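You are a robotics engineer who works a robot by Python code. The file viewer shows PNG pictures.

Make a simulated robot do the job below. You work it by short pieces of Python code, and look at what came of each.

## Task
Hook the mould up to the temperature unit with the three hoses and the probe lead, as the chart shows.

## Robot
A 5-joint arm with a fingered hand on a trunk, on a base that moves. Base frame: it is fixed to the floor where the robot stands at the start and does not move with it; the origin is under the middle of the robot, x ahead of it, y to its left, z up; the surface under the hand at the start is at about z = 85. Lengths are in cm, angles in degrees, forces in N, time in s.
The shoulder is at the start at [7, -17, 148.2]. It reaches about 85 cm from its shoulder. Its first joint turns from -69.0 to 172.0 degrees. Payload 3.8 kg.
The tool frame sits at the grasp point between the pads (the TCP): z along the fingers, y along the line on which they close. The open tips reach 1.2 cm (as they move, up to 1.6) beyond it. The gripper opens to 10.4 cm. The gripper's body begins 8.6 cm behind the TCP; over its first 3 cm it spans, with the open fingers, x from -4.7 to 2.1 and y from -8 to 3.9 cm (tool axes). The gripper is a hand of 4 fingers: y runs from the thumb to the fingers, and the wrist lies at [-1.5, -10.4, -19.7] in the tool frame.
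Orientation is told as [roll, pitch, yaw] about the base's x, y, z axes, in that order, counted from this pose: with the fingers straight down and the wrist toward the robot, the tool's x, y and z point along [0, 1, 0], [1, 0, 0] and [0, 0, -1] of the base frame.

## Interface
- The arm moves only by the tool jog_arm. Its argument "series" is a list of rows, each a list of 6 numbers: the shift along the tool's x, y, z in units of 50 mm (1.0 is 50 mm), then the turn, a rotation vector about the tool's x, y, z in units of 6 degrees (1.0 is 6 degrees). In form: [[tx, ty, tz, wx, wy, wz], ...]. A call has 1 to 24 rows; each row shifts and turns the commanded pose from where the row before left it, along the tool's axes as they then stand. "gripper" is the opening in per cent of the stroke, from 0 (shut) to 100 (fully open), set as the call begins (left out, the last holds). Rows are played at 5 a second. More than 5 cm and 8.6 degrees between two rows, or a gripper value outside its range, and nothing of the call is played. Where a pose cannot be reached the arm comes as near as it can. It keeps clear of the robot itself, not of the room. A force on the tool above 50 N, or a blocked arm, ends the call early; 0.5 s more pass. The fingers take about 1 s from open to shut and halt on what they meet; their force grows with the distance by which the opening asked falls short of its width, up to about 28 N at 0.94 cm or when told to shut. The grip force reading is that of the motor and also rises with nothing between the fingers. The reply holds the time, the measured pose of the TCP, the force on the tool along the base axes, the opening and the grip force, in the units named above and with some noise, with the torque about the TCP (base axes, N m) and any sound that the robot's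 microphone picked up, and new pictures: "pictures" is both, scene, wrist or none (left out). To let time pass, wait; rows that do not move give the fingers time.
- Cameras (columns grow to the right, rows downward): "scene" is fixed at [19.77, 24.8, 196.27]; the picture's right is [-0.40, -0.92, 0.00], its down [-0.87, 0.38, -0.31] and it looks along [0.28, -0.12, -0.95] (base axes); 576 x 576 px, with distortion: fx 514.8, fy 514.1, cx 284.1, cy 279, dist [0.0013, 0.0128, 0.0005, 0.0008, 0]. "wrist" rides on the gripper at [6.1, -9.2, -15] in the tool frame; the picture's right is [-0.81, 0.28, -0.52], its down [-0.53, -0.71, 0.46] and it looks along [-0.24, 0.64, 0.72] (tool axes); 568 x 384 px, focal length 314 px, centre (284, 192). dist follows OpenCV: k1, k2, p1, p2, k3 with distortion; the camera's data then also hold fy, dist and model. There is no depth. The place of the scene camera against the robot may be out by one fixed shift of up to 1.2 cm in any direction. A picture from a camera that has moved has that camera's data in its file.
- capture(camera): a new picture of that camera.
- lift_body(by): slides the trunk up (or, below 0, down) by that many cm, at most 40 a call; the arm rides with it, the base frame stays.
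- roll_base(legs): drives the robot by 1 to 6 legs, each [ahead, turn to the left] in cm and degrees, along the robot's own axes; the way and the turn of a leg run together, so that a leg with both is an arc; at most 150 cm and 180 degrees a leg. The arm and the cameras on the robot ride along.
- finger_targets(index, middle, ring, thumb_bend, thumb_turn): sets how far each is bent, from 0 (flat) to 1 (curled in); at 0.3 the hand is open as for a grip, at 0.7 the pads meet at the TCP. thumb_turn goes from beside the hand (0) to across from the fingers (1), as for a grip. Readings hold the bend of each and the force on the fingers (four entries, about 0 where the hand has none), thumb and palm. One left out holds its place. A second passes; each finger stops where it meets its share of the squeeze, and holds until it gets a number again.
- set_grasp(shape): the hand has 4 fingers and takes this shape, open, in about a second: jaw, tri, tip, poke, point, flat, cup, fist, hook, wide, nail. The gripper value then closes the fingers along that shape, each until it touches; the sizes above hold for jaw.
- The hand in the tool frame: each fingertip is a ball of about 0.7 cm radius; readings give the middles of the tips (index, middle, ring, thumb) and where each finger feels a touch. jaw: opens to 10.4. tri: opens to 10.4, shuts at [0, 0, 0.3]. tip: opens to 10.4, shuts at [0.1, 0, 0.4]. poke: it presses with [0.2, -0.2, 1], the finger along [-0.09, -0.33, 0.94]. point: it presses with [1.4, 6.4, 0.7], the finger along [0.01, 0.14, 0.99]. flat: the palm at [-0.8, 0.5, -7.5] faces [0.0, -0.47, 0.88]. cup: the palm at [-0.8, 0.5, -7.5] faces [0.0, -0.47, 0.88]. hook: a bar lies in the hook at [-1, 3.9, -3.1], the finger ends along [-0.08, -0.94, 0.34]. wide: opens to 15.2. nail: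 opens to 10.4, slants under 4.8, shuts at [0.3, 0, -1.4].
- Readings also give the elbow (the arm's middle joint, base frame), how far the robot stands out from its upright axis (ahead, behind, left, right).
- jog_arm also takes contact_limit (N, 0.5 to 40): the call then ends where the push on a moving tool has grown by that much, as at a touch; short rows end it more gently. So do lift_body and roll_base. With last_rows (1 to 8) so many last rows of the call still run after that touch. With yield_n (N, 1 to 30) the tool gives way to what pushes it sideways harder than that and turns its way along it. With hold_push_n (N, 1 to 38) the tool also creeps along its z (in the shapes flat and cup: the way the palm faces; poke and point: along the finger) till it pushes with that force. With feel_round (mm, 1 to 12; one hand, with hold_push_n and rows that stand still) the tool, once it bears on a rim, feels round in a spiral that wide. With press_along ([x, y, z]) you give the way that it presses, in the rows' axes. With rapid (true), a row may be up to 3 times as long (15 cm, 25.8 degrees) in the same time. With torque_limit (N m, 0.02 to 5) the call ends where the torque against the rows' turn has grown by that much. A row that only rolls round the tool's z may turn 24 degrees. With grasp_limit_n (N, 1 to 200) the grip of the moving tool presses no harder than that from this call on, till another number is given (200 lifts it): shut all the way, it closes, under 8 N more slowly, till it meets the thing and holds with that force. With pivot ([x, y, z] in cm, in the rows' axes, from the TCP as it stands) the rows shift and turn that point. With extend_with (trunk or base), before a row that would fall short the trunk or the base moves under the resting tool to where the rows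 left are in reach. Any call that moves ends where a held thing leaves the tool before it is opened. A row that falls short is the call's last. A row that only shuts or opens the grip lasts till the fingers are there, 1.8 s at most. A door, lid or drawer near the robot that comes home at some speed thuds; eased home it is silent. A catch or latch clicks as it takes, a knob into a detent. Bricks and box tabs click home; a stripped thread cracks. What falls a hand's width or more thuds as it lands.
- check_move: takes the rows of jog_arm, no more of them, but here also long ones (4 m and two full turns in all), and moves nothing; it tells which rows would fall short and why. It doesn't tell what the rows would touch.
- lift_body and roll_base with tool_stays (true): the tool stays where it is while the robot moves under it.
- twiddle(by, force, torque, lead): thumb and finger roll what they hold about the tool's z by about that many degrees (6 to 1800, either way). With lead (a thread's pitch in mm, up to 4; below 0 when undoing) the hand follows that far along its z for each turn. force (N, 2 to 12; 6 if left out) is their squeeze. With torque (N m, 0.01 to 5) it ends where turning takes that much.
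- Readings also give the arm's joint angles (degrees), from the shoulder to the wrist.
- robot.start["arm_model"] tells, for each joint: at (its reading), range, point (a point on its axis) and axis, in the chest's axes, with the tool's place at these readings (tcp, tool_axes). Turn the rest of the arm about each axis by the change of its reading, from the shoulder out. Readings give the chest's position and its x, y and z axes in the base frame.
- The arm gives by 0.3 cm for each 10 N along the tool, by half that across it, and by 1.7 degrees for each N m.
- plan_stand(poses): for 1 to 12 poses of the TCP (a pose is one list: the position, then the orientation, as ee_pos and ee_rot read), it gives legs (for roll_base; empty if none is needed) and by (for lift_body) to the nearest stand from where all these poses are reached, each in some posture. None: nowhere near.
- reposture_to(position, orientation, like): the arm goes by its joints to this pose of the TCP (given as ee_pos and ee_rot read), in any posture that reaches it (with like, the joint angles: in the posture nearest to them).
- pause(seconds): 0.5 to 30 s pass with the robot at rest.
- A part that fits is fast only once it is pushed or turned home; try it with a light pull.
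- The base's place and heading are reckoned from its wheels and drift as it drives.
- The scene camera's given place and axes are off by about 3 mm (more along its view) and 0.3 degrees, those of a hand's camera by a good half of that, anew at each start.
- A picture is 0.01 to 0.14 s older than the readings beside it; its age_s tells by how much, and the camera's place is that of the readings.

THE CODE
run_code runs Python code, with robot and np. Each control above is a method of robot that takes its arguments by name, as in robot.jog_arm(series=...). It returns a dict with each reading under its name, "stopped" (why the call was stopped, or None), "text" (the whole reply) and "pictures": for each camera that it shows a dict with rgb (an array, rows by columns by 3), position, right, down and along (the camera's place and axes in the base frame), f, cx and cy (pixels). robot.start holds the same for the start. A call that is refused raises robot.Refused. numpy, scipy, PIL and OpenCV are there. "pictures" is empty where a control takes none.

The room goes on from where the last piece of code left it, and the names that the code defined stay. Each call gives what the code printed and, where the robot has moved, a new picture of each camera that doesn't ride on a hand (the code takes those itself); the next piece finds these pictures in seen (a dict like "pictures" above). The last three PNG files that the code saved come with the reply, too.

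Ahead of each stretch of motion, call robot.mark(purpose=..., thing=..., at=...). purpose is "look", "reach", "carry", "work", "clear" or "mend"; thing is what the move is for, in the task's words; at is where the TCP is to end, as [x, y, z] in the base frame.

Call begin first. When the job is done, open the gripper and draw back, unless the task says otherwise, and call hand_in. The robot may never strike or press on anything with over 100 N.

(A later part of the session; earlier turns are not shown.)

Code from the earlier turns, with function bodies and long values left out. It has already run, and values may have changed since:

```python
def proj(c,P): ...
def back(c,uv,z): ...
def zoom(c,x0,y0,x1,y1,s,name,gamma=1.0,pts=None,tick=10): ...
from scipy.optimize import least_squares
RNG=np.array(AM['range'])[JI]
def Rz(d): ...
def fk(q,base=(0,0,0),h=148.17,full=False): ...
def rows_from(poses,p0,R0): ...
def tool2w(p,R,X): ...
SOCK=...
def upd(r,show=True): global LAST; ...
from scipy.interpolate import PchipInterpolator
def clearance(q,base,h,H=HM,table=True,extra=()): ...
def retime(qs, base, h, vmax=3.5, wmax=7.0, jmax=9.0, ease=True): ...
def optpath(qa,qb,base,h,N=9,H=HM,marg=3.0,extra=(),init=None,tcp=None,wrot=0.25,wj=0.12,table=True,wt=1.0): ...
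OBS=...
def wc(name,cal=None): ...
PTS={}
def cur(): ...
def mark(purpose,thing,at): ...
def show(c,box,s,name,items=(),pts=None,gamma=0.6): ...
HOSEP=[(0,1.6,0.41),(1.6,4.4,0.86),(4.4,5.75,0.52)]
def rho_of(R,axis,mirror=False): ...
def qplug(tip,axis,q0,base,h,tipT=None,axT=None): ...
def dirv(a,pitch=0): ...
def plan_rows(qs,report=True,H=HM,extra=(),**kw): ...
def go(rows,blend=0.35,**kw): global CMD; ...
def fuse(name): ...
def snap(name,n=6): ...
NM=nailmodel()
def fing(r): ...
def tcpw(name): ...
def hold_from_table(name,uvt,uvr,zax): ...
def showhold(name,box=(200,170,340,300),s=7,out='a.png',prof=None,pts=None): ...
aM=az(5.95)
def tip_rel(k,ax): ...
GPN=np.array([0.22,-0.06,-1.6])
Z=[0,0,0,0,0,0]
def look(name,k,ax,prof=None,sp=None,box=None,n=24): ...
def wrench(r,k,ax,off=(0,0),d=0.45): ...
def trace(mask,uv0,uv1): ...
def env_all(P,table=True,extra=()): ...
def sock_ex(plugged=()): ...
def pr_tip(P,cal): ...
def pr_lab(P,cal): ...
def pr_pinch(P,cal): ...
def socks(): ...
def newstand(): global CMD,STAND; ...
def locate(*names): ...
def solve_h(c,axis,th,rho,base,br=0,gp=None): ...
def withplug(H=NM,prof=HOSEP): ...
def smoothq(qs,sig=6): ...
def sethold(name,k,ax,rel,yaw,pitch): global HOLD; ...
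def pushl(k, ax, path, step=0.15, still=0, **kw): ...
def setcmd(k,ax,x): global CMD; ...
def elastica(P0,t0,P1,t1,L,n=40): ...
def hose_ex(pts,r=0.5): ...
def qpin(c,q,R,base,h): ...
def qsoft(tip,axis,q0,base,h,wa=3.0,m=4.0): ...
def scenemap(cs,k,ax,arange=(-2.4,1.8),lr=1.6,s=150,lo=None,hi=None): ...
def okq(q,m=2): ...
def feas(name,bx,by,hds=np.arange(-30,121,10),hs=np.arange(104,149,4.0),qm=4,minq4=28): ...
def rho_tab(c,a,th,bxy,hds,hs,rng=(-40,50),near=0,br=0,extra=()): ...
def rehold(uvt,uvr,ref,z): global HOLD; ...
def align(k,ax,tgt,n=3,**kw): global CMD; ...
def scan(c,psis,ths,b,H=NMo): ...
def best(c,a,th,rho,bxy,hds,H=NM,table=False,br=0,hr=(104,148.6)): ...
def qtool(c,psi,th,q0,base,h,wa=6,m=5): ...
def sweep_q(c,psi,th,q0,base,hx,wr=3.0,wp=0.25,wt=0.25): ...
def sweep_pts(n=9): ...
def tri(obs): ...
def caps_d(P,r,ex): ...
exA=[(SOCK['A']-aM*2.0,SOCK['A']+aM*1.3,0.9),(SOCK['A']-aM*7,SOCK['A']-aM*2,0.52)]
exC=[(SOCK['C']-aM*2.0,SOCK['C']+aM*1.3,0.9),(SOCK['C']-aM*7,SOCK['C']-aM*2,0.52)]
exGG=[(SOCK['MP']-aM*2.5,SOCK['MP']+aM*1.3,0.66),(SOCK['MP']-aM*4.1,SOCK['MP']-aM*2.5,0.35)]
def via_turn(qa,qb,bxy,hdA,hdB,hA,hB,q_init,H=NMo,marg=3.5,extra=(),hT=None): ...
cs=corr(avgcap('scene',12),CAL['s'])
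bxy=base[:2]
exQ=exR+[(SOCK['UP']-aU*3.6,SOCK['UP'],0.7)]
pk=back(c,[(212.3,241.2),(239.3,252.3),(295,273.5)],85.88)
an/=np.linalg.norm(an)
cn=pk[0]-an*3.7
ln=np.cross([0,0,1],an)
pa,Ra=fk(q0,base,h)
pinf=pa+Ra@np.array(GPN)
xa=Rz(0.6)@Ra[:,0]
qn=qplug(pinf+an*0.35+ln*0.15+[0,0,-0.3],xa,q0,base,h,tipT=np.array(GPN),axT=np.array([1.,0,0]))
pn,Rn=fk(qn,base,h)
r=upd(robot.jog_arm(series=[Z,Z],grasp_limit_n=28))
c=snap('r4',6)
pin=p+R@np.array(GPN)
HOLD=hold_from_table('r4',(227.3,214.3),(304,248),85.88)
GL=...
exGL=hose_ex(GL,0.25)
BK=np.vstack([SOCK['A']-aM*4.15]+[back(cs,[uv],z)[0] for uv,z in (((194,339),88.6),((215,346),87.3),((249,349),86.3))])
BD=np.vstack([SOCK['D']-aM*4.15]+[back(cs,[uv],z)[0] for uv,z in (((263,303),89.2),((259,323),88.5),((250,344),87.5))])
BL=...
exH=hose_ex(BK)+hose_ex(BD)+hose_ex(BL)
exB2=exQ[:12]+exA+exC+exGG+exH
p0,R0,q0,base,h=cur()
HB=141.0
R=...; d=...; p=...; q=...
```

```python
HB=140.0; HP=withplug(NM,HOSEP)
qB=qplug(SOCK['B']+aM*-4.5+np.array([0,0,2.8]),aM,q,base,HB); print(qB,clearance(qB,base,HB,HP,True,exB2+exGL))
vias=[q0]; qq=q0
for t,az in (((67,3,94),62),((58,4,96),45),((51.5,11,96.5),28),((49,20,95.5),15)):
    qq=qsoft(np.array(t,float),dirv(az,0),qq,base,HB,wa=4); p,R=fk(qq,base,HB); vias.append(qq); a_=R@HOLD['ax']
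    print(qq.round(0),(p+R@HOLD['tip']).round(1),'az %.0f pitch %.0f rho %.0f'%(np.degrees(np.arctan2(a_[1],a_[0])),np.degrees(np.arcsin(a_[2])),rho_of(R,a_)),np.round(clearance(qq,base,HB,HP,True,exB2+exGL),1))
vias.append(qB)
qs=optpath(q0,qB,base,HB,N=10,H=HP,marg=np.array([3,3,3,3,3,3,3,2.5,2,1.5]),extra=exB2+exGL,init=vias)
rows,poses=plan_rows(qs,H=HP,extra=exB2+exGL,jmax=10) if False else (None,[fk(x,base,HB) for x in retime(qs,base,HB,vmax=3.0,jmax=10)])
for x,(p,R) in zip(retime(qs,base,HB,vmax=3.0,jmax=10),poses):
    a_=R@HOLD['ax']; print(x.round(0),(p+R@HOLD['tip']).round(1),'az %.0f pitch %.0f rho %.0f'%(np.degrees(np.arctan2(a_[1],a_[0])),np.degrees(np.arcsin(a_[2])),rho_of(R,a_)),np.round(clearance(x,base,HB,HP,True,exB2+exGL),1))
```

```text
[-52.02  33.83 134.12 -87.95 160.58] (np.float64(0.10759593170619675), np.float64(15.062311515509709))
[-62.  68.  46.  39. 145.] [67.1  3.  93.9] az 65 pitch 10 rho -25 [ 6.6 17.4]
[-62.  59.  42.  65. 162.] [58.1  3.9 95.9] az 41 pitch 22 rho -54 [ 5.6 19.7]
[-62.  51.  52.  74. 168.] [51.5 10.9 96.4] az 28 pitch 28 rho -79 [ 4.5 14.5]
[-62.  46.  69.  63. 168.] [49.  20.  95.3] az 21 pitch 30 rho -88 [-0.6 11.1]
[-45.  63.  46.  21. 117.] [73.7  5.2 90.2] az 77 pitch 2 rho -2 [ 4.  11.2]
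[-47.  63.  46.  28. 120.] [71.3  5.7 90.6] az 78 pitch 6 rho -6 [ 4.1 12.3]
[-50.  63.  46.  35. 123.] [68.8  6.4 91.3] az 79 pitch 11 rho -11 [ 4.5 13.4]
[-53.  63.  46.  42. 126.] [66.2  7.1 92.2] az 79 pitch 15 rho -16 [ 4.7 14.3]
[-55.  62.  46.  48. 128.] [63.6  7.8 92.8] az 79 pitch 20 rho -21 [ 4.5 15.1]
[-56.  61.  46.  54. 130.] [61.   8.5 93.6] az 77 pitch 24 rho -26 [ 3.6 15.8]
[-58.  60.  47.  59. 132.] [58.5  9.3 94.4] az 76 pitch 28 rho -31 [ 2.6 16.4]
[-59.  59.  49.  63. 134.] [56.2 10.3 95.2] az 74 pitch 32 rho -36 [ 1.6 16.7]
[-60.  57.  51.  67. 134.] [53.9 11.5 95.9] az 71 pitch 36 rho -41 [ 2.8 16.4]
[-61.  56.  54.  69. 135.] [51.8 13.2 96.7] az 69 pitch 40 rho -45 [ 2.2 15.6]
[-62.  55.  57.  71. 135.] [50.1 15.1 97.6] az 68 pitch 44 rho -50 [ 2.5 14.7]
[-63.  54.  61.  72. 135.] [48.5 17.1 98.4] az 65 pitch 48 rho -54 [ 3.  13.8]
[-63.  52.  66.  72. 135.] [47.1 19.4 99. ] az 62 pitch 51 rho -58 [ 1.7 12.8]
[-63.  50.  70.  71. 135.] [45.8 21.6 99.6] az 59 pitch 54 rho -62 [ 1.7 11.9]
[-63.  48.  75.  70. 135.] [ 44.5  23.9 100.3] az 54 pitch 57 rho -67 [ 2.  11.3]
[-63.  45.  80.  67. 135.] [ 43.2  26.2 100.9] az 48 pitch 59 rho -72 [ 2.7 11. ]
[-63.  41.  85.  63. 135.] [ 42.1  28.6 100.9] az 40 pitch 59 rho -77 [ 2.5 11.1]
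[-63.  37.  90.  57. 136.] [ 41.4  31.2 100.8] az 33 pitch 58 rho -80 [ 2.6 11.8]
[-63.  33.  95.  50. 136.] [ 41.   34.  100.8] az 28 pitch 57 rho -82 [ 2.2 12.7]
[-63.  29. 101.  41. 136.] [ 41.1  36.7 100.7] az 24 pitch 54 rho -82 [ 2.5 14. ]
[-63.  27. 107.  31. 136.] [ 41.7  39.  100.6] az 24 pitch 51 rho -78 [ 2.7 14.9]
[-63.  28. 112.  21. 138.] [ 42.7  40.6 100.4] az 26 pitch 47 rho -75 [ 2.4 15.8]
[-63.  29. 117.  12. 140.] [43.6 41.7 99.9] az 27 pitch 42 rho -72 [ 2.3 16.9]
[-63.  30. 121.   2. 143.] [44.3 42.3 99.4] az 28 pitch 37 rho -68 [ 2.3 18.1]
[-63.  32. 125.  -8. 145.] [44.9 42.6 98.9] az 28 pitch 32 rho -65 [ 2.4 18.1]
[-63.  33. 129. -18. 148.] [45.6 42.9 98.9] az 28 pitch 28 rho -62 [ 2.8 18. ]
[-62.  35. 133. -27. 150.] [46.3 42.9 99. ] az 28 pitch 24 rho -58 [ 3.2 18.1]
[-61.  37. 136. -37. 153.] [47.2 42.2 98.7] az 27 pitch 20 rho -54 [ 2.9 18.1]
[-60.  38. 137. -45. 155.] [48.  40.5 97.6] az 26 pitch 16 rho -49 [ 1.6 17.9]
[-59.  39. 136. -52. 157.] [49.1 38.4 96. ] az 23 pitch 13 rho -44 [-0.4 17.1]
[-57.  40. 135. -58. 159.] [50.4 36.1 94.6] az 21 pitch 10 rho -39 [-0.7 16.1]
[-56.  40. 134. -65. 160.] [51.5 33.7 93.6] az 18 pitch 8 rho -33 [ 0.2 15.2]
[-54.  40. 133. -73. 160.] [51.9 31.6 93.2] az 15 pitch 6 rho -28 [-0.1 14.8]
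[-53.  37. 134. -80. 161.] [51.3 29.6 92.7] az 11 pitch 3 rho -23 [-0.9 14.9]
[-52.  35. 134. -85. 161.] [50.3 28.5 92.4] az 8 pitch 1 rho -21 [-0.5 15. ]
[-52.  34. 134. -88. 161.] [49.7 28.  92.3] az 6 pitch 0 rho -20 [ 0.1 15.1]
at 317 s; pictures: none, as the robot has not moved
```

```python
def descr(qs,base,h,H,ex,step=1):
    for x in qs[::step]:
        p,R=fk(x,base,h); a_=R@HOLD['ax']; print(x.round(0),(p+R@HOLD['tip']).round(1),'az %.0f pitch %.0f rho %.0f'%(np.degrees(np.arctan2(a_[1],a_[0])),np.degrees(np.arcsin(a_[2])),rho_of(R,a_)),np.round(clearance(x,base,h,H,True,ex),1))
descr(np.linspace(q0,qB,9),base,HB,HP,exB2)
print()
for hd in (44,38,32,26):
    b=(bxy[0],bxy[1],hd)
    for hx in (132,136,140,144,148):
        out=[]; q=np.array([-36,32,122,-97,152.])
        for d,v in ((1.7,0),(-1,0),(-4,2)):
            q=qsoft(SOCK['B']+aM*d+[0,0,v],aM,q,b,hx,wa=20,m=1); p,R=fk(q,b,hx); out.append('%s rho %.0f'%(q.round(0).astype(int).tolist(),rho_of(R,aM)))
        print(hd,hx,out)
```

```text
[-43.  63.  46.  17. 115.] [74.9  5.1 90. ] az 76 pitch 0 rho 0 [ 3.9 10.5]
[-44.  59.  57.   4. 121.] [72.5  8.7 86.4] az 67 pitch 2 rho -3 [0.2 5.6]
[-45.  55.  68.  -9. 126.] [69.8 12.4 83.9] az 59 pitch 3 rho -7 [-2.4  1. ]
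[-46.  52.  79. -22. 132.] [66.7 16.1 82.6] az 50 pitch 4 rho -10 [-4.4 -0.4]
[-47.  48.  90. -35. 138.] [63.3 19.6 82.4] az 41 pitch 4 rho -13 [-4.2  2.3]
[-49.  45. 101. -49. 144.] [59.9 22.7 83.4] az 32 pitch 3 rho -15 [-2.9  5. ]
[-50.  41. 112. -62. 149.] [56.5 25.2 85.5] az 24 pitch 2 rho -17 [-1.   7.9]
[-51.  37. 123. -75. 155.] [53.1 27.  88.5] az 15 pitch 1 rho -19 [-1.2 11.3]
[-52.  34. 134. -88. 161.] [49.7 28.  92.3] az 6 pitch 0 rho -20 [ 2.  15.1]

44 132 ['[-36, 37, 136, -114, 151] rho -5', '[-42, 37, 139, -111, 155] rho -8', '[-44, 36, 143, -113, 156] rho -8']
44 136 ['[-38, 35, 129, -104, 152] rho -9', '[-44, 35, 133, -100, 156] rho -12', '[-50, 36, 140, -99, 160] rho -15']
44 140 ['[-38, 32, 122, -93, 152] rho -13', '[-44, 32, 125, -89, 155] rho -16', '[-51, 33, 132, -87, 160] rho -19']
44 144 ['[-38, 30, 115, -83, 152] rho -17', '[-43, 29, 117, -79, 154] rho -20', '[-50, 30, 124, -77, 158] rho -23']
44 148 ['[-36, 27, 106, -73, 150] rho -20', '[-41, 26, 109, -69, 152] rho -23', '[-47, 27, 115, -68, 155] rho -26']
38 132 ['[-31, 34, 136, -112, 143] rho -11', '[-37, 33, 139, -109, 147] rho -13', '[-40, 33, 143, -110, 148] rho -13']
38 136 ['[-33, 32, 129, -101, 144] rho -14', '[-39, 31, 133, -98, 147] rho -16', '[-45, 33, 139, -98, 151] rho -18']
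38 140 ['[-34, 29, 122, -91, 144] rho -17', '[-39, 29, 125, -88, 147] rho -20', '[-45, 30, 132, -88, 150] rho -21']
38 144 ['[-33, 27, 114, -82, 143] rho -20', '[-38, 26, 117, -79, 145] rho -22', '[-45, 27, 124, -78, 149] rho -24']
38 148 ['[-32, 24, 106, -73, 142] rho -22', '[-36, 24, 108, -70, 144] rho -25', '[-43, 24, 115, -69, 146] rho -27']
32 132 ['[-26, 29, 135, -109, 135] rho -16', '[-32, 29, 139, -107, 138] rho -17', '[-35, 29, 143, -109, 139] rho -17']
32 136 ['[-28, 27, 129, -100, 136] rho -18', '[-34, 27, 132, -97, 138] rho -20', '[-39, 28, 139, -98, 141] rho -21']
32 140 ['[-29, 25, 121, -90, 136] rho -21', '[-34, 25, 124, -87, 138] rho -22', '[-40, 26, 131, -88, 140] rho -24']
32 144 ['[-29, 23, 114, -81, 135] rho -23', '[-34, 23, 116, -79, 137] rho -25', '[-40, 24, 123, -79, 139] rho -26']
32 148 ['[-27, 21, 105, -73, 134] rho -25', '[-32, 20, 108, -70, 135] rho -27', '[-38, 21, 115, -71, 137] rho -28']
26 132 ['[-21, 24, 134, -108, 126] rho -20', '[-27, 24, 138, -106, 128] rho -21', '[-30, 24, 143, -108, 130] rho -22']
26 136 ['[-24, 22, 128, -98, 127] rho -22', '[-29, 22, 131, -96, 129] rho -23', '[-34, 23, 138, -98, 131] rho -24']
26 140 ['[-24, 21, 120, -89, 127] rho -24', '[-29, 21, 123, -87, 128] rho -25', '[-35, 21, 130, -89, 131] rho -26']
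26 144 ['[-24, 19, 112, -81, 126] rho -26', '[-29, 19, 115, -79, 128] rho -27', '[-35, 19, 122, -80, 130] rho -28']
26 148 ['[-23, 17, 104, -72, 125] rho -27', '[-28, 17, 106, -71, 127] rho -28', '[-34, 17, 114, -72, 128] rho -29']
at 317 s; pictures: none, as the robot has not moved
```

```python
def qfree(t,az,q0,base,h,wa=0.25,wp=0.25,m=3.5,wr=0.05):
    def res(q):
        p,R=fk(q,base,h); a_=R@HOLD['ax']
        return np.r_[(p+R@HOLD['tip']-t)*10,(np.degrees(np.arctan2(a_[1],a_[0]))-az)*wa,np.degrees(np.arcsin(a_[2]))*wp,rho_of(R,a_)*wr]
    return least_squares(res,np.clip(q0,RNG[:,0]+m+.1,RNG[:,1]-m-.1),bounds=(RNG[:,0]+m,RNG[:,1]-m)).x
for hd,hx in ((44,140),(44,148),(34,140),(34,148)):
    b=(bxy[0],bxy[1],hd); print(hd,hx)
    for t,az in (((70,4,96),55),((64,5,96),45),((58,7,96),35),((53,11,96),25),((50.5,17,96),15),((49.5,23,95),10)):
        x=qfree(np.array(t,float),az,np.array([-55,55,100,-50,150.]),b,hx); descr([x],b,hx,HP,exB2)
```

```text
44 140
[-62.  72.  98. -80. 154.] [70.  4. 96.] az 27 pitch -11 rho 29 [-1.7  1.2]
[-62.  66. 107. -92. 156.] [64.  5. 96.] az 20 pitch -10 rho 29 [-0.6  4.8]
[ -62.   60.  116. -101.  158.] [58.  7. 96.] az 14 pitch -10 rho 26 [2.6 8.4]
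[ -62.   54.  126. -105.  160.] [53. 11. 96.] az 11 pitch -9 rho 19 [ 4.1 12.4]
[ -62.   50.  134. -101.  165.] [50.5 17.  96. ] az 11 pitch -5 rho 5 [ 5.5 15.8]
[-61.  46. 137. -91. 167.] [49.5 23.  95. ] az 10 pitch -1 rho -11 [ 4.2 17.1]
44 148
[-58.  65.  63.  -0. 142.] [70.  4. 96.] az 55 pitch -0 rho -9 [ 8.1 12.5]
[-62.  63.  93. -57. 151.] [64.  5. 96.] az 32 pitch -11 rho 9 [3.2 7.4]
[-62.  57. 104. -71. 154.] [58.  7. 96.] az 23 pitch -11 rho 9 [ 3.6 10.7]
[-62.  50. 113. -77. 158.] [53. 11. 96.] az 17 pitch -9 rho 3 [ 4.1 14.7]
[-62.  46. 119. -73. 164.] [50.5 17.  96. ] az 13 pitch -4 rho -9 [ 5.5 17.2]
[-57.  37. 121. -72. 160.] [49.5 23.  95. ] az 10 pitch -1 rho -18 [ 4.1 17.4]
34 140
[-62.  83.  99. -63. 151.] [70.  4. 96.] az 38 pitch -10 rho 18 [2.1 3.7]
[-62.  77. 110. -78. 153.] [64.  5. 96.] az 29 pitch -10 rho 19 [1.4 6.3]
[-62.  70. 119. -88. 155.] [58.  7. 96.] az 22 pitch -9 rho 17 [ 3.7 10.9]
[-62.  63. 128. -92. 158.] [53. 11. 96.] az 18 pitch -7 rho 9 [ 4.1 14.8]
[-62.  58. 135. -86. 164.] [50.5 17.  96. ] az 15 pitch -1 rho -6 [ 5.4 17.7]
[-50.  40. 137. -92. 150.] [49.5 23.  95. ] az 10 pitch -1 rho -14 [ 4.1 17.3]
34 148
[-43.  62.  71. -15. 123.] [70.  4. 96.] az 55 pitch 0 rho 1 [ 6.9 10.2]
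[-59.  69.  85. -23. 146.] [64.  5. 96.] az 45 pitch -0 rho -8 [ 6.1 11.2]
[-62.  65. 102. -49. 153.] [58.  7. 96.] az 32 pitch -5 rho -4 [ 4.6 12.2]
[-62.  58. 112. -58. 156.] [53. 11. 96.] az 23 pitch -3 rho -9 [ 4.1 15.6]
[-55.  45. 119. -68. 152.] [50.5 17.  96. ] az 15 pitch -1 rho -14 [ 5.4 17.9]
[-47.  32. 121. -74. 145.] [49.5 23.  95. ] az 10 pitch -1 rho -20 [ 4.  17.5]
at 317 s; pictures: none, as the robot has not moved
```

```python
for HB in (142.5,145):
    qB=qplug(SOCK['B']+aM*-4.0+np.array([0,-0.6,2.4]),aM,np.array([-50,33,130,-87,160.]),base,HB)
    vias=[q0]+[qfree(np.array(t,float),az,np.array([-55,55,100,-50,150.]),base,HB) for t,az in (((69,1,93),50),((63,2,94),35),((57,6,95),25),((52.5,11,96),18),((50.5,17,96),12),((49.7,23,94.5),9))]+[qB]
    qs=optpath(q0,qB,base,HB,N=10,H=HP,marg=np.array([3,3,3,3,3,3,3,3,2.5,1.5]),extra=exB2+exGL,init=vias)
    print(HB); descr(retime(qs,base,HB,vmax=3.0,jmax=10),base,HB,HP,exB2+exGL)
    for d in (-2,-1,0,1.7):
        q=qplug(SOCK['B']+aM*d,aM,qB,base,HB); p,R=fk(q,base,HB); P=tool2w(p,R,NM[:,:3])
        print(d,q.round(0),'rho %.1f'%rho_of(R,aM),'lead %.1f'%caps_d(P,NM[:,3],exGL),'A/C/G %.1f %.1f %.1f'%(caps_d(P,NM[:,3],exA),caps_d(P,NM[:,3],exC),caps_d(P,NM[:,3],exGG)),'hoses %.1f'%caps_d(P,NM[:,3],exH))
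    if HB==142.5: qs142=qs
```

```text
142.5
[-44.  63.  48.  15. 118.] [74.6  4.7 92.2] az 73 pitch 0 rho -1 [ 6.2 11.6]
[-46.  63.  50.  11. 124.] [73.9  3.8 91.6] az 67 pitch 0 rho -2 [ 5.6 11.3]
[-49.  63.  53.   6. 131.] [73.1  2.9 91. ] az 60 pitch 0 rho -4 [ 5.  10.9]
[-51.  62.  56.   1. 137.] [72.2  1.9 90.5] az 54 pitch 0 rho -5 [ 4.4 10.3]
[-53.  62.  59.  -4. 144.] [71.2  1.  90. ] az 47 pitch 1 rho -6 [3.9 9.6]
[-56.  62.  62. -10. 150.] [70.1  0.1 89.5] az 40 pitch 1 rho -6 [3.4 8.8]
[-58.  61.  67. -16. 157.] [68.7 -0.5 89.2] az 34 pitch 1 rho -6 [3.1 7.9]
[-61.  61.  73. -24. 164.] [67.  -0.6 89.1] az 27 pitch 2 rho -5 [2.9 6.8]
[-63.  61.  79. -34. 169.] [65.2  0.1 89.2] az 22 pitch 2 rho -3 [3.  5.6]
[-63.  61.  86. -43. 169.] [64.4  1.7 89.6] az 21 pitch 1 rho -0 [0.5 4.3]
[-63.  60.  91. -53. 168.] [63.3  2.9 90.2] az 19 pitch -0 rho 3 [-0.4  4.3]
[-63.  60.  97. -63. 167.] [61.9  4.1 91.1] az 18 pitch -1 rho 7 [0.1 5.3]
[-63.  58. 103. -72. 167.] [60.1  5.8 92.2] az 16 pitch -2 rho 9 [2.4 7. ]
[-63.  56. 108. -79. 168.] [57.9  7.2 92.8] az 12 pitch -1 rho 9 [3.2 9. ]
[-62.  54. 113. -82. 169.] [56.1  9.2 93. ] az 9 pitch -1 rho 7 [ 2.6 10.3]
[-61.  51. 116. -84. 169.] [54.8 11.6 93.1] az 9 pitch -1 rho 4 [ 2.2 11.4]
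[-60.  49. 120. -85. 168.] [53.8 14.2 93.1] az 8 pitch -1 rho 0 [ 2.4 12.3]
[-59.  47. 122. -85. 167.] [52.9 16.7 93. ] az 8 pitch -1 rho -4 [ 2.  13.1]
[-57.  44. 124. -84. 165.] [52.2 19.4 92.7] az 7 pitch -0 rho -8 [ 2.1 13.6]
[-55.  40. 126. -84. 164.] [51.5 22.  92.5] az 7 pitch -0 rho -12 [ 1.6 14.1]
[-53.  37. 127. -83. 162.] [50.8 24.6 92.2] az 6 pitch -0 rho -16 [ 1.2 14.5]
[-52.  34. 128. -82. 160.] [50.4 26.5 92. ] az 6 pitch -0 rho -19 [ 1.2 14.7]
[-51.  32. 128. -81. 160.] [50.2 27.4 91.9] az 6 pitch 0 rho -21 [ 0.4 14.8]
-2 [-45.  30. 122. -80. 156.] rho -20.4 lead 0.6 A/C/G 1.6 0.3 2.0 hoses -0.6
-1 [-44.  30. 121. -82. 155.] rho -19.0 lead 0.7 A/C/G 1.5 0.4 1.4 hoses -0.3
0 [-42.  30. 120. -84. 154.] rho -17.7 lead 0.9 A/C/G 1.4 0.5 1.0 hoses 0.2
1.7 [-38.  31. 118. -87. 152.] rho -15.7 lead 1.0 A/C/G 1.0 0.3 0.5 hoses 0.9
145
[-45.  63.  49.  13. 119.] [74.6  5.  94.7] az 73 pitch -0 rho -1 [ 7.4 12.6]
[-49.  64.  55.   6. 126.] [74.   4.9 94.1] az 67 pitch -1 rho -3 [ 6.6 11.4]
[-53.  66.  61.  -3. 134.] [73.3  4.8 93.6] az 60 pitch -3 rho -4 [5.7 9.9]
[-56.  66.  67. -12. 141.] [72.3  4.6 93.2] az 53 pitch -3 rho -3 [4.8 8.4]
[-59.  67.  73. -21. 149.] [71.2  4.4 93. ] az 46 pitch -4 rho -3 [4.  6.8]
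[-61.  67.  78. -29. 155.] [69.8  4.2 93. ] az 39 pitch -3 rho -1 [3.4 5.5]
[-63.  66.  83. -38. 161.] [68.3  4.1 93.1] az 33 pitch -2 rho 0 [3.1 4.7]
[-63.  64.  88. -46. 166.] [66.7  4.2 93.3] az 26 pitch -0 rho 2 [2.3 4.5]
[-63.  62.  93. -54. 169.] [64.3  4.4 93.5] az 20 pitch 1 rho 3 [2.1 5.3]
[-63.  59.  98. -61. 169.] [61.5  5.2 93.4] az 17 pitch 0 rho 4 [2.8 6.8]
[-63.  57. 103. -66. 169.] [59.2  6.8 93.3] az 14 pitch -0 rho 3 [2.5 8.5]
[-63.  54. 107. -69. 169.] [57.2  8.9 93.2] az 13 pitch -0 rho 1 [ 2.6 10.3]
[-62.  52. 111. -71. 169.] [55.7 11.3 93.1] az 12 pitch -0 rho -2 [ 1.3 11.7]
[-61.  50. 114. -72. 168.] [54.4 13.8 93.1] az 11 pitch -0 rho -5 [ 2.3 12.7]
[-59.  47. 117. -73. 167.] [53.3 16.4 93. ] az 10 pitch -0 rho -8 [ 1.8 13.4]
[-57.  43. 119. -74. 165.] [52.5 19.1 92.8] az 9 pitch 0 rho -12 [ 1.9 13.9]
[-55.  39. 120. -74. 163.] [51.7 21.8 92.5] az 8 pitch 0 rho -16 [ 1.6 14.2]
[-53.  35. 122. -75. 161.] [50.9 24.6 92.2] az 7 pitch 0 rho -19 [ 1.1 14.6]
[-51.  32. 122. -75. 159.] [50.4 26.5 92. ] az 6 pitch 0 rho -22 [ 1.2 14.8]
[-50.  30. 123. -75. 158.] [50.2 27.4 91.9] az 6 pitch -0 rho -23 [ 0.5 14.8]
-2 [-44.  28. 116. -74. 154.] rho -22.4 lead 0.7 A/C/G 1.7 0.2 2.1 hoses -0.8
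-1 [-43.  28. 115. -76. 154.] rho -21.1 lead 0.7 A/C/G 1.6 0.3 1.5 hoses -0.4
0 [-41.  29. 114. -78. 153.] rho -19.8 lead 0.9 A/C/G 1.6 0.4 1.1 hoses 0.2
1.7 [-38.  29. 113. -80. 151.] rho -17.8 lead 1.2 A/C/G 1.1 0.2 0.7 hoses 0.9
at 317 s; pictures: none, as the robot has not moved
```

```python
HB=140.0; HT=148.3
qV=qplug(np.array([48.6,24.0,93.6]),dirv(8,0),np.array([-55,40,135,-87,163.]),base,HB); print(qV)
print([np.round(clearance(qV,base,x,HP,True,exB2+exGL),1) for x in np.linspace(HB,HT,6)])
vias=[q0]+[qfree(np.array(t,float),az,np.array([-55,55,100,-50,150.]),base,HT) for t,az in (((69,2,96),52),((63,3,96),35),((57,6,97),25),((52,11,98),18),((49.5,17,100),12))]+[qV]
qs1=optpath(q0,qV,base,HT,N=10,H=HP,marg=3.6,extra=exB2+exGL,init=vias)
descr(retime(qs1,base,HT,vmax=3.0,jmax=10),base,HT,HP,exB2+exGL)
```

```text
[-62.33  43.49 135.88 -82.98 169.69]
[array([ 2.9, 17.3]), array([ 4.3, 18.2]), array([ 5. , 19.2]), array([ 6. , 20.3]), array([ 7.1, 21.5]), array([ 7.2, 22.7])]
[-46.  63.  50.  13. 119.] [74.2  5.1 97.7] az 73 pitch -1 rho -1 [ 8.3 14.3]
[-50.  64.  57.   5. 125.] [72.6  5.3 96.5] az 68 pitch -2 rho -4 [ 7.7 12.7]
[-55.  65.  65.  -5. 132.] [70.7  5.5 95.5] az 61 pitch -4 rho -5 [ 7.  10.9]
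[-58.  64.  72. -15. 138.] [68.5  5.6 94.6] az 55 pitch -6 rho -5 [5.7 9.1]
[-61.  64.  79. -25. 144.] [66.3  5.8 94. ] az 48 pitch -7 rho -4 [4.8 7.8]
[-62.  62.  85. -35. 148.] [63.9  6.  93.6] az 41 pitch -8 rho -3 [4.1 7.4]
[-63.  59.  91. -44. 152.] [61.4  6.3 93.5] az 34 pitch -8 rho -2 [3.6 8. ]
[-63.  57.  96. -53. 156.] [59.   6.9 93.7] az 27 pitch -7 rho -1 [3.6 9.3]
[-63.  54. 102. -61. 159.] [56.5  7.8 94.1] az 21 pitch -6 rho 0 [ 3.8 11.1]
[-63.  51. 107. -67. 162.] [54.6  9.6 94.9] az 16 pitch -5 rho -0 [ 3.2 13.1]
[-63.  50. 112. -72. 164.] [53.4 12.  95.9] az 14 pitch -4 rho -2 [ 3.6 14.9]
[-63.  49. 117. -75. 165.] [52.3 14.4 96.9] az 13 pitch -3 rho -4 [ 4.4 16.4]
[-63.  48. 122. -78. 167.] [51.4 16.8 98.1] az 12 pitch -2 rho -7 [ 5.1 17.9]
[-63.  47. 127. -80. 168.] [50.5 19.2 99.3] az 11 pitch -2 rho -10 [ 5.8 19.4]
[-63.  45. 131. -82. 169.] [ 49.5  21.5 100.5] az 9 pitch -1 rho -13 [ 6.5 21. ]
[-62.  44. 134. -83. 169.] [ 48.9  23.2 101.4] az 8 pitch -0 rho -16 [ 6.9 22.1]
[-62.  43. 136. -83. 170.] [ 48.6  24.  101.9] az 8 pitch 0 rho -17 [ 7.2 22.7]
at 317 s; pictures: none, as the robot has not moved
```

```python
qV=qplug(np.array([49.3,24.6,93.6]),dirv(12,0),qV,base,HB); print(qV,[np.round(clearance(qV,base,x,HP,True,exB2+exGL),1) for x in np.linspace(HB,HT,4)])
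mark('carry','red hose, near plug to B',SOCK['B']-aM*4.2+np.array([0,0,-1.5]))
r=upd(robot.lift_body(by=float(HT-cur()[4]))); CMD=None; fing(r)
p0,R0,q0,base,h=cur()
vias[0]=q0; vias[-1]=qV
qs1=optpath(q0,qV,base,h,N=10,H=HP,marg=3.6,extra=exB2+exGL,init=vias)
rows,poses=plan_rows(qs1,H=HP,extra=exB2+exGL,vmax=2.6,wmax=6,jmax=9)
c=snap('r5',2); showhold('r5',(200,190,340,300),5,'a.png')
print(robot.check_move(series=rows)['text'][:300])
```

```text
[-62.46  45.36 135.48 -81.2  167.61] [array([ 2.7, 16.9]), array([ 4.2, 18.5]), array([ 6. , 20.4]), array([ 6.4, 22.4])]
t 318.9 stop None pos [72.26, 1.15, 96.41] rot [15.9, -0.8, -13.5] F [-0.3, -0.4, -0.9] gap 1.07 gf 12.9
   q [-42.6, 62.4, 46.2, 17.2, 114.8] base [10.73, 41.06, 43.6] chest [10.65, 41.25, 148.24]
   | touch: [[0.37, 0.83, -1.34], -, -, [0.24, -0.9, -1.61]]
  ff [13.3, 0.0, 0.0, 0.1, 13.6, 0.0] tips [0.3, 1.24, -1.26] [0.3, -1.41, -1.56] touch [[0.37, 0.83, -1.34], None, None, [0.24, -0.9, -1.61]] bend [0.74, 1.0, 1.0, 0.5, 1.0]
rows 19 max [0.29 0.49 0.19 0.43 0.26 0.94] hand clear 3.3 at 9 arm 7.5
every row is in reach
fingertips at the last pose, as now bent (base frame): [[44.6, 22.4, 101.0], [42.3, 22.0, 105.4], [40.5, 21.8, 105.6], [44.0, 24.7, 102.1]]
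at 319 s; pictures: scene, a.png
```

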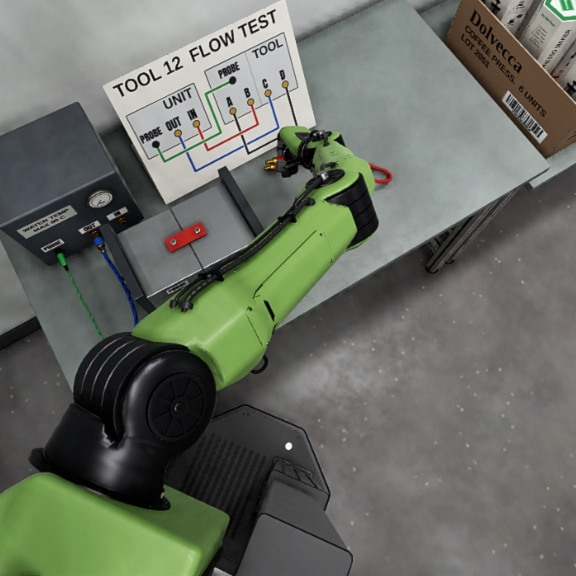

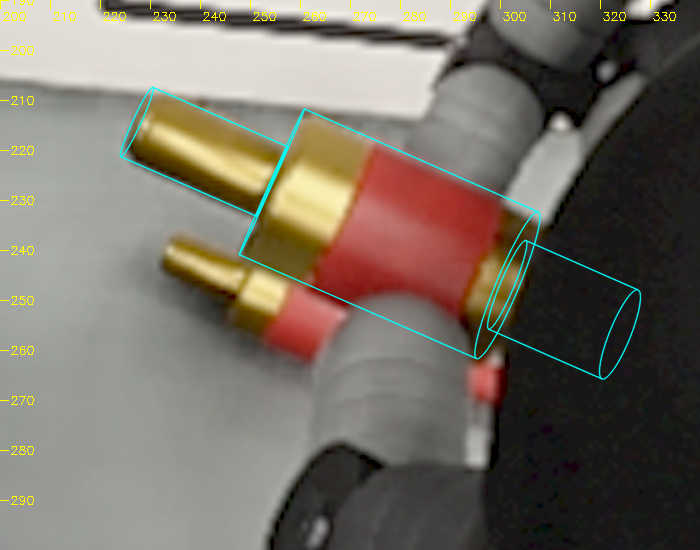

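```python
r=go(rows); fing(r)
c=snap('r6',3); showhold('r6',(200,190,340,300),5,'a.png'); zoom(c,0,0,568,384,2,'b.png',0.8,[PTS[k] for k in PTS if k[0] in 'ABCDM' and k not in('B1t','B2t')],tick=20)
```

```text
t 323.4 stop None pos [44.35, 24.01, 100.14] rot [16.4, 17.0, -77.1] F [-1.1, 0.4, -0.4] gap 1.11 gf 12.8
   q [-62.4, 45.4, 135.2, -80.9, 167.7] base [10.73, 41.06, 43.6] chest [10.62, 41.27, 148.25]
   | touch: [[0.43, 0.8, -1.55], -, -, [0.41, -0.97, -1.57]]
   | joints allow a turn about the tool's z of: [0.0, 0.0]
   meas-cmd [ 0.19  0.08 -0.09] [-0.    0.16 -0.09]
  ff [12.5, 0.0, 0.0, 0.0, 12.1, 0.0] tips [0.45, 1.22, -1.45] [0.29, -1.52, -1.53] touch [[0.43, 0.8, -1.55], None, None, [0.41, -0.97, -1.57]] bend [0.74, 1.0, 1.0, 0.5, 1.0]
at 323 s; pictures: scene, a.png, b.png
```

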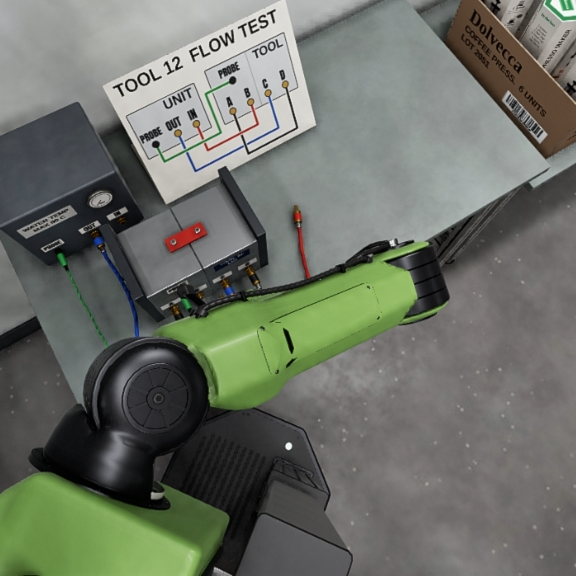

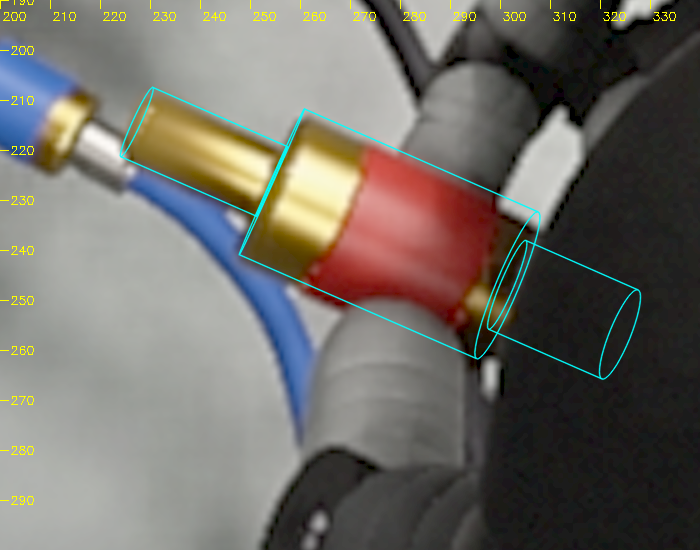

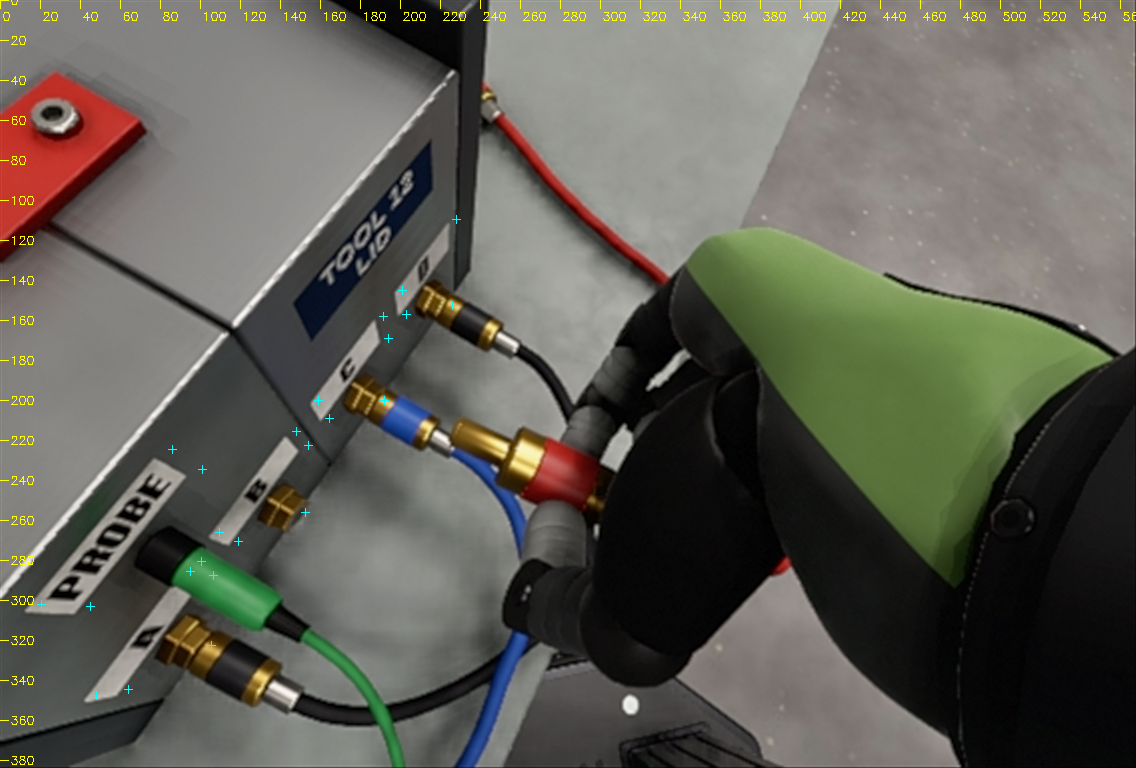

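```python
a=zoom(c,0,205,170,365,6.5,'a.png',0.7,[PTS[k] for k in PTS if k[0] in 'ABM' and k not in('B1t','B2t')])
b=zoom(c,140,100,260,225,8,'b.png',0.7,[PTS[k] for k in PTS if k[0] in 'CD'])
for k in PTS:
    if k[0] in 'ABCDM' and k not in('B1t','B2t'): print(k,proj(c,[PTS[k]])[0].round(1),end='; ')
```

```text
Abl [ 64.2 344.3]; Abr [106.3 287.6]; Atl [ 48.1 347.4]; Atr [ 95.2 285.4]; Bbl [118.8 270.4]; Btl [109.3 266.2]; Cbl [164.4 208.9]; Cbr [194.2 168.8]; Ctl [159.1 199.9]; Ctr [191.4 158.1]; Dtl [201.1 145.1]; Dtr [228.  109.5]; MPbl [ 45.1 303.1]; MPbr [100.9 234.3]; MPtl [ 20.6 302.2]; MPtr [ 85.9 224.7]; A [105.3 322.6]; B [152.6 256.1]; Bbr [154.1 222.6]; Btr [147.9 215.7]; C [192.2 200.2]; D [225.9 152.4]; Dbl [202.8 157.1]; MP [100.6 280.4];
at 323 s; pictures: a.png, b.png
```

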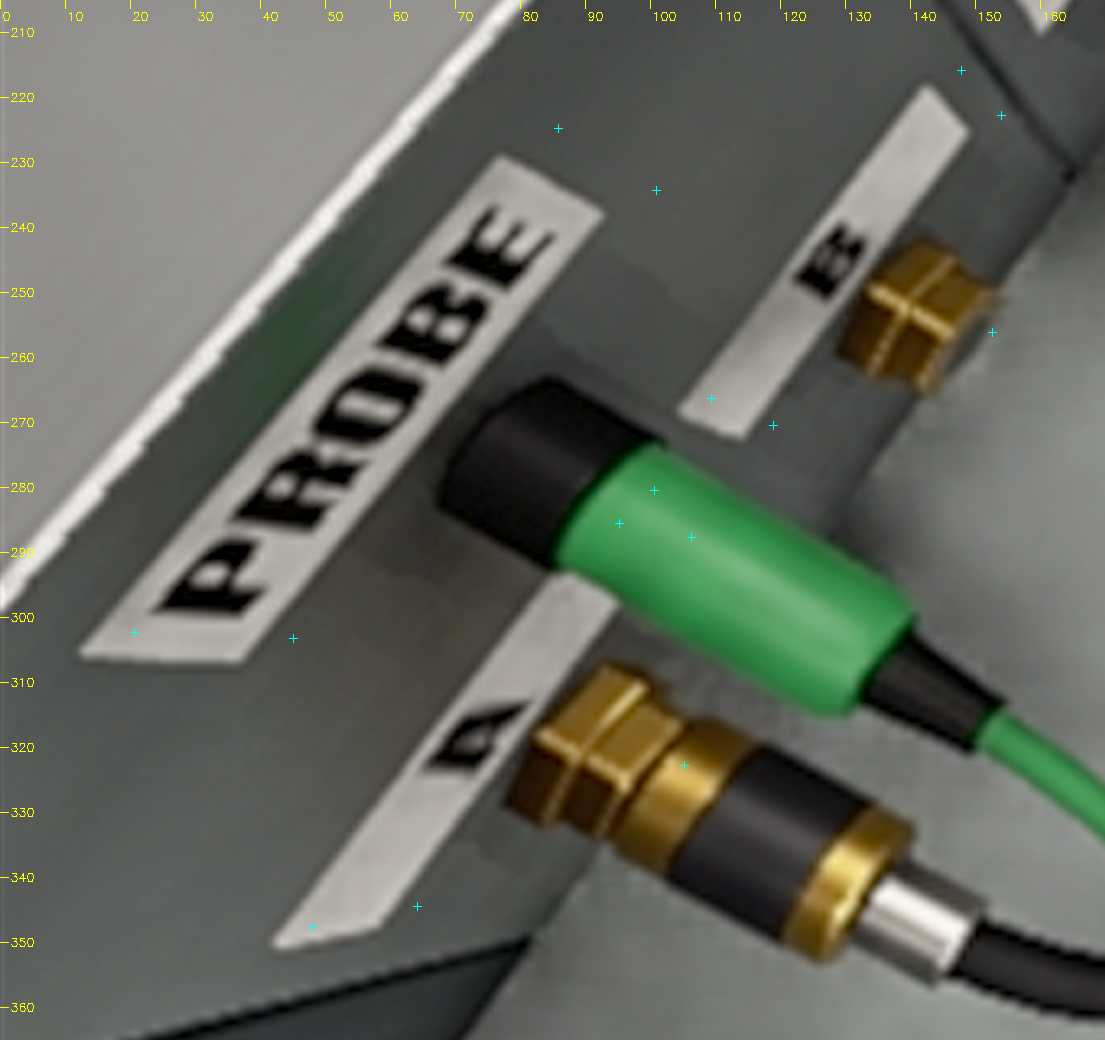

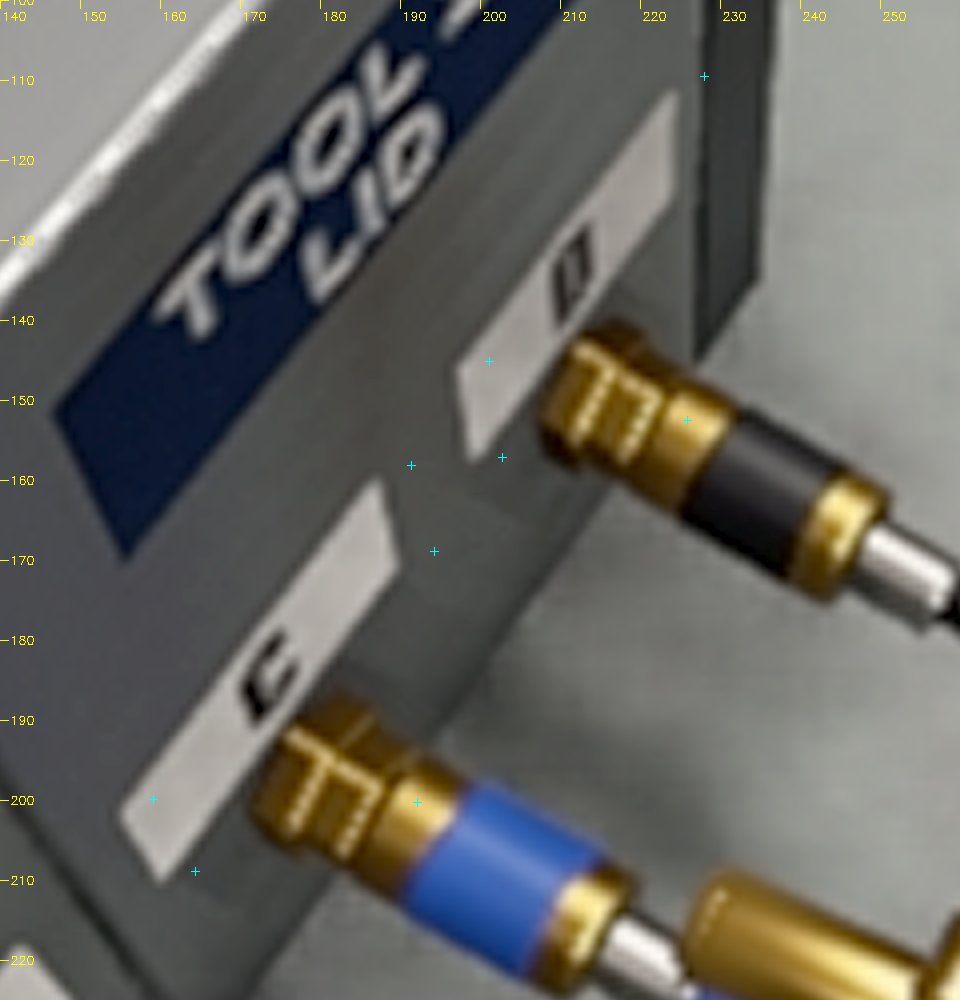

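```python
OBS['r6']={'MPtl':(11.5,305.8),'MPbl':(37.2,306.8),'MPtr':(77,228.6),'MPbr':(93,238),'Atl':(41.5,350.8),'Abl':(58.3,347.7),'Btl':(104,268.6),'Bbl':(114,272.7),'Btr':(142.5,218),'Bbr':(149.2,225),'Ctl':(154.7,202.2),'Cbl':(160,210.6),'Ctr':(187.2,159.6),'Cbr':(190,170.5),'Dtl':(196.8,146),'Dbl':(198.7,158),'Dtr':(224.5,110.8)}
locate('r6'); p0,R0,q0,base,h=cur(); print(base,h,tip_rel('B',aM)); c=wc('r6')
print([np.round(clearance(q0,base,x,HP,True,exB2+exGL),1) for x in np.linspace(HB,h,4)])
def tippath(k,ax,pts,q0,base,h,n=60):
    # pts: (d,l,v,yaw,pitch) of the plug's tip
    l=np.cross([0,0,1],ax); p,R=fk(q0,base,h); t=p+R@HOLD['tip']-SOCK[k]; a_=R@HOLD['ax']; az0=np.degrees(np.arctan2(ax[1],ax[0]))
    V=np.vstack([[t@ax,t@l,t[2],np.degrees(np.arctan2(a_[1],a_[0]))-az0,np.degrees(np.arcsin(a_[2]))],pts])
    d=np.r_[0,np.cumsum(np.linalg.norm(np.diff(V[:,:3],axis=0),axis=1)+0.02*np.abs(np.diff(V[:,3:],axis=0)).sum(1)+1e-6)]
    X=PchipInterpolator(d,V)(np.linspace(0,d[-1],n)); q=q0; qs=[]
    for x in X: q=qplug(SOCK[k]+ax*x[0]+l*x[1]+np.array([0,0,x[2]]),dirv(az0+x[3],x[4]),q,base,h); qs.append(q)
    return np.array(qs)
qs2=tippath('B',aM,[(-3.6,-1.2,2.5,2,0),(-2.2,-0.1,1.1,0,0),(-0.9,0,0,0,0)],q0,base,HB)
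for x in retime(qs2,base,HB,vmax=1.5):
    p,R=fk(x,base,HB); P=tool2w(p,R,HP[:,:3]); print(x.round(0),'lead %.1f'%caps_d(P,HP[:,3],exGL),'A/C/G %.1f %.1f %.1f'%(caps_d(P,HP[:,3],exA),caps_d(P,HP[:,3],exC),caps_d(P,HP[:,3],exGG)),'hoses %.1f'%caps_d(P,HP[:,3],exH))
```

```text
off [1.09 0.17 0.47] change [-0.18 -0.36 -0.02] res [-0.2  0.6 -0.1  0.1  1.  -0.7  0.9 -0.8 -0.2  0.  -0.2 -0.2 -0.4  0.3 -0.4  0.2  0.3 -0.1  0.1 -0.3 -0.6 -0.3 -0.2  0.2 -0.3  0.2  0.1 -0.  -0.   0.7  0.
  0.6 -0.5 -0. ]
(np.float64(11.659868065328265), np.float64(41.038312345724925), np.float64(44.10018272284875)) 148.25 [-5.47 -3.62 12.25]
[array([ 2.7, 17.2]), array([ 4.6, 18.8]), array([ 6.2, 20.5]), array([ 6.8, 22.5])]
[-60.  43. 135. -83. 165.] lead 3.4 A/C/G 7.0 2.7 5.1 hoses 2.4
[-56.  39. 134. -86. 162.] lead 2.2 A/C/G 5.7 2.2 4.2 hoses 2.0
[-51.  36. 133. -89. 159.] lead 1.1 A/C/G 4.4 1.7 3.1 hoses 1.6
[-48.  34. 131. -90. 157.] lead 0.4 A/C/G 3.1 1.7 2.2 hoses 1.4
[-45.  32. 128. -90. 156.] lead 0.0 A/C/G 2.1 1.3 1.5 hoses 0.5
[-43.  32. 126. -90. 155.] lead 0.3 A/C/G 1.6 0.9 1.3 hoses -0.0
[-43.  32. 125. -90. 154.] lead 0.6 A/C/G 1.4 0.6 1.3 hoses -0.1
at 323 s; pictures: none, as the robot has not moved
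```

```python
r=upd(robot.lift_body(by=float(HB-h))); CMD=None
p0,R0,q0,base,h=cur()
qs2=tippath('B',aM,[(-3.6,-1.6,2.3,2,0),(-2.2,-0.45,0.9,0,0),(-0.9,0,0,0,0)],q0,base,h)
rows,poses=plan_rows(qs2,H=HP,extra=exB2,vmax=1.4)
r=go(rows); fing(r); print(tip_rel('B',aM))
c,cs=look('r7','B',aM); showhold('r7',(170,170,320,280),7,'b.png',HOSEP,[SOCK['B']])
```

```text
t 324.9 stop None pos [44.3, 24.12, 92.0] rot [16.3, 17.0, -77.1] F [0.6, -0.3, 0.3] gap 1.11 gf 11.9
   q [-61.9, 44.8, 134.8, -80.9, 166.9] base [10.73, 41.06, 43.6] chest [10.64, 41.46, 140.26]
   | touch: [[0.39, 0.8, -1.51], -, -, [0.35, -1.01, -1.6]]
rows 7 max [0.12 0.1  0.23 0.14 0.07 0.24] hand clear -0.1 at 6 arm 10.4
t 326.8 stop None pos [48.59, 28.34, 87.85] rot [16.2, 16.4, -83.4] F [-0.8, 0.1, 0.3] gap 1.1 gf 12.6
   q [-42.9, 31.5, 124.4, -88.4, 154.8] base [10.73, 41.06, 43.6] chest [10.69, 41.45, 140.26]
   | touch: [[0.38, 0.77, -1.5], -, -, [0.23, -0.98, -1.65]]
   | joints allow a turn about the tool's z of: [0.0, 0.0]
   meas-cmd [ 0.03 -0.06 -0.05] [0.17 0.05 0.23]
  ff [13.4, 0.1, 0.1, 0.1, 13.2, 0.0] tips [0.25, 1.09, -1.34] [0.31, -1.52, -1.46] touch [[0.38, 0.77, -1.5], None, None, [0.23, -0.98, -1.65]] bend [0.74, 1.0, 1.0, 0.5, 1.0]
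[-0.87 -0.08 -0.05]
model tip rel [-0.88 -0.07 -0.06] wrist cam (a,l,v) [-2.77  4.72 16.54] scene cam [-35.03  -0.5  105.94]
e_perp (l,v) 0.9615311990621891 -0.27469574665441954
at 327 s; pictures: scene, a.png, b.png
```

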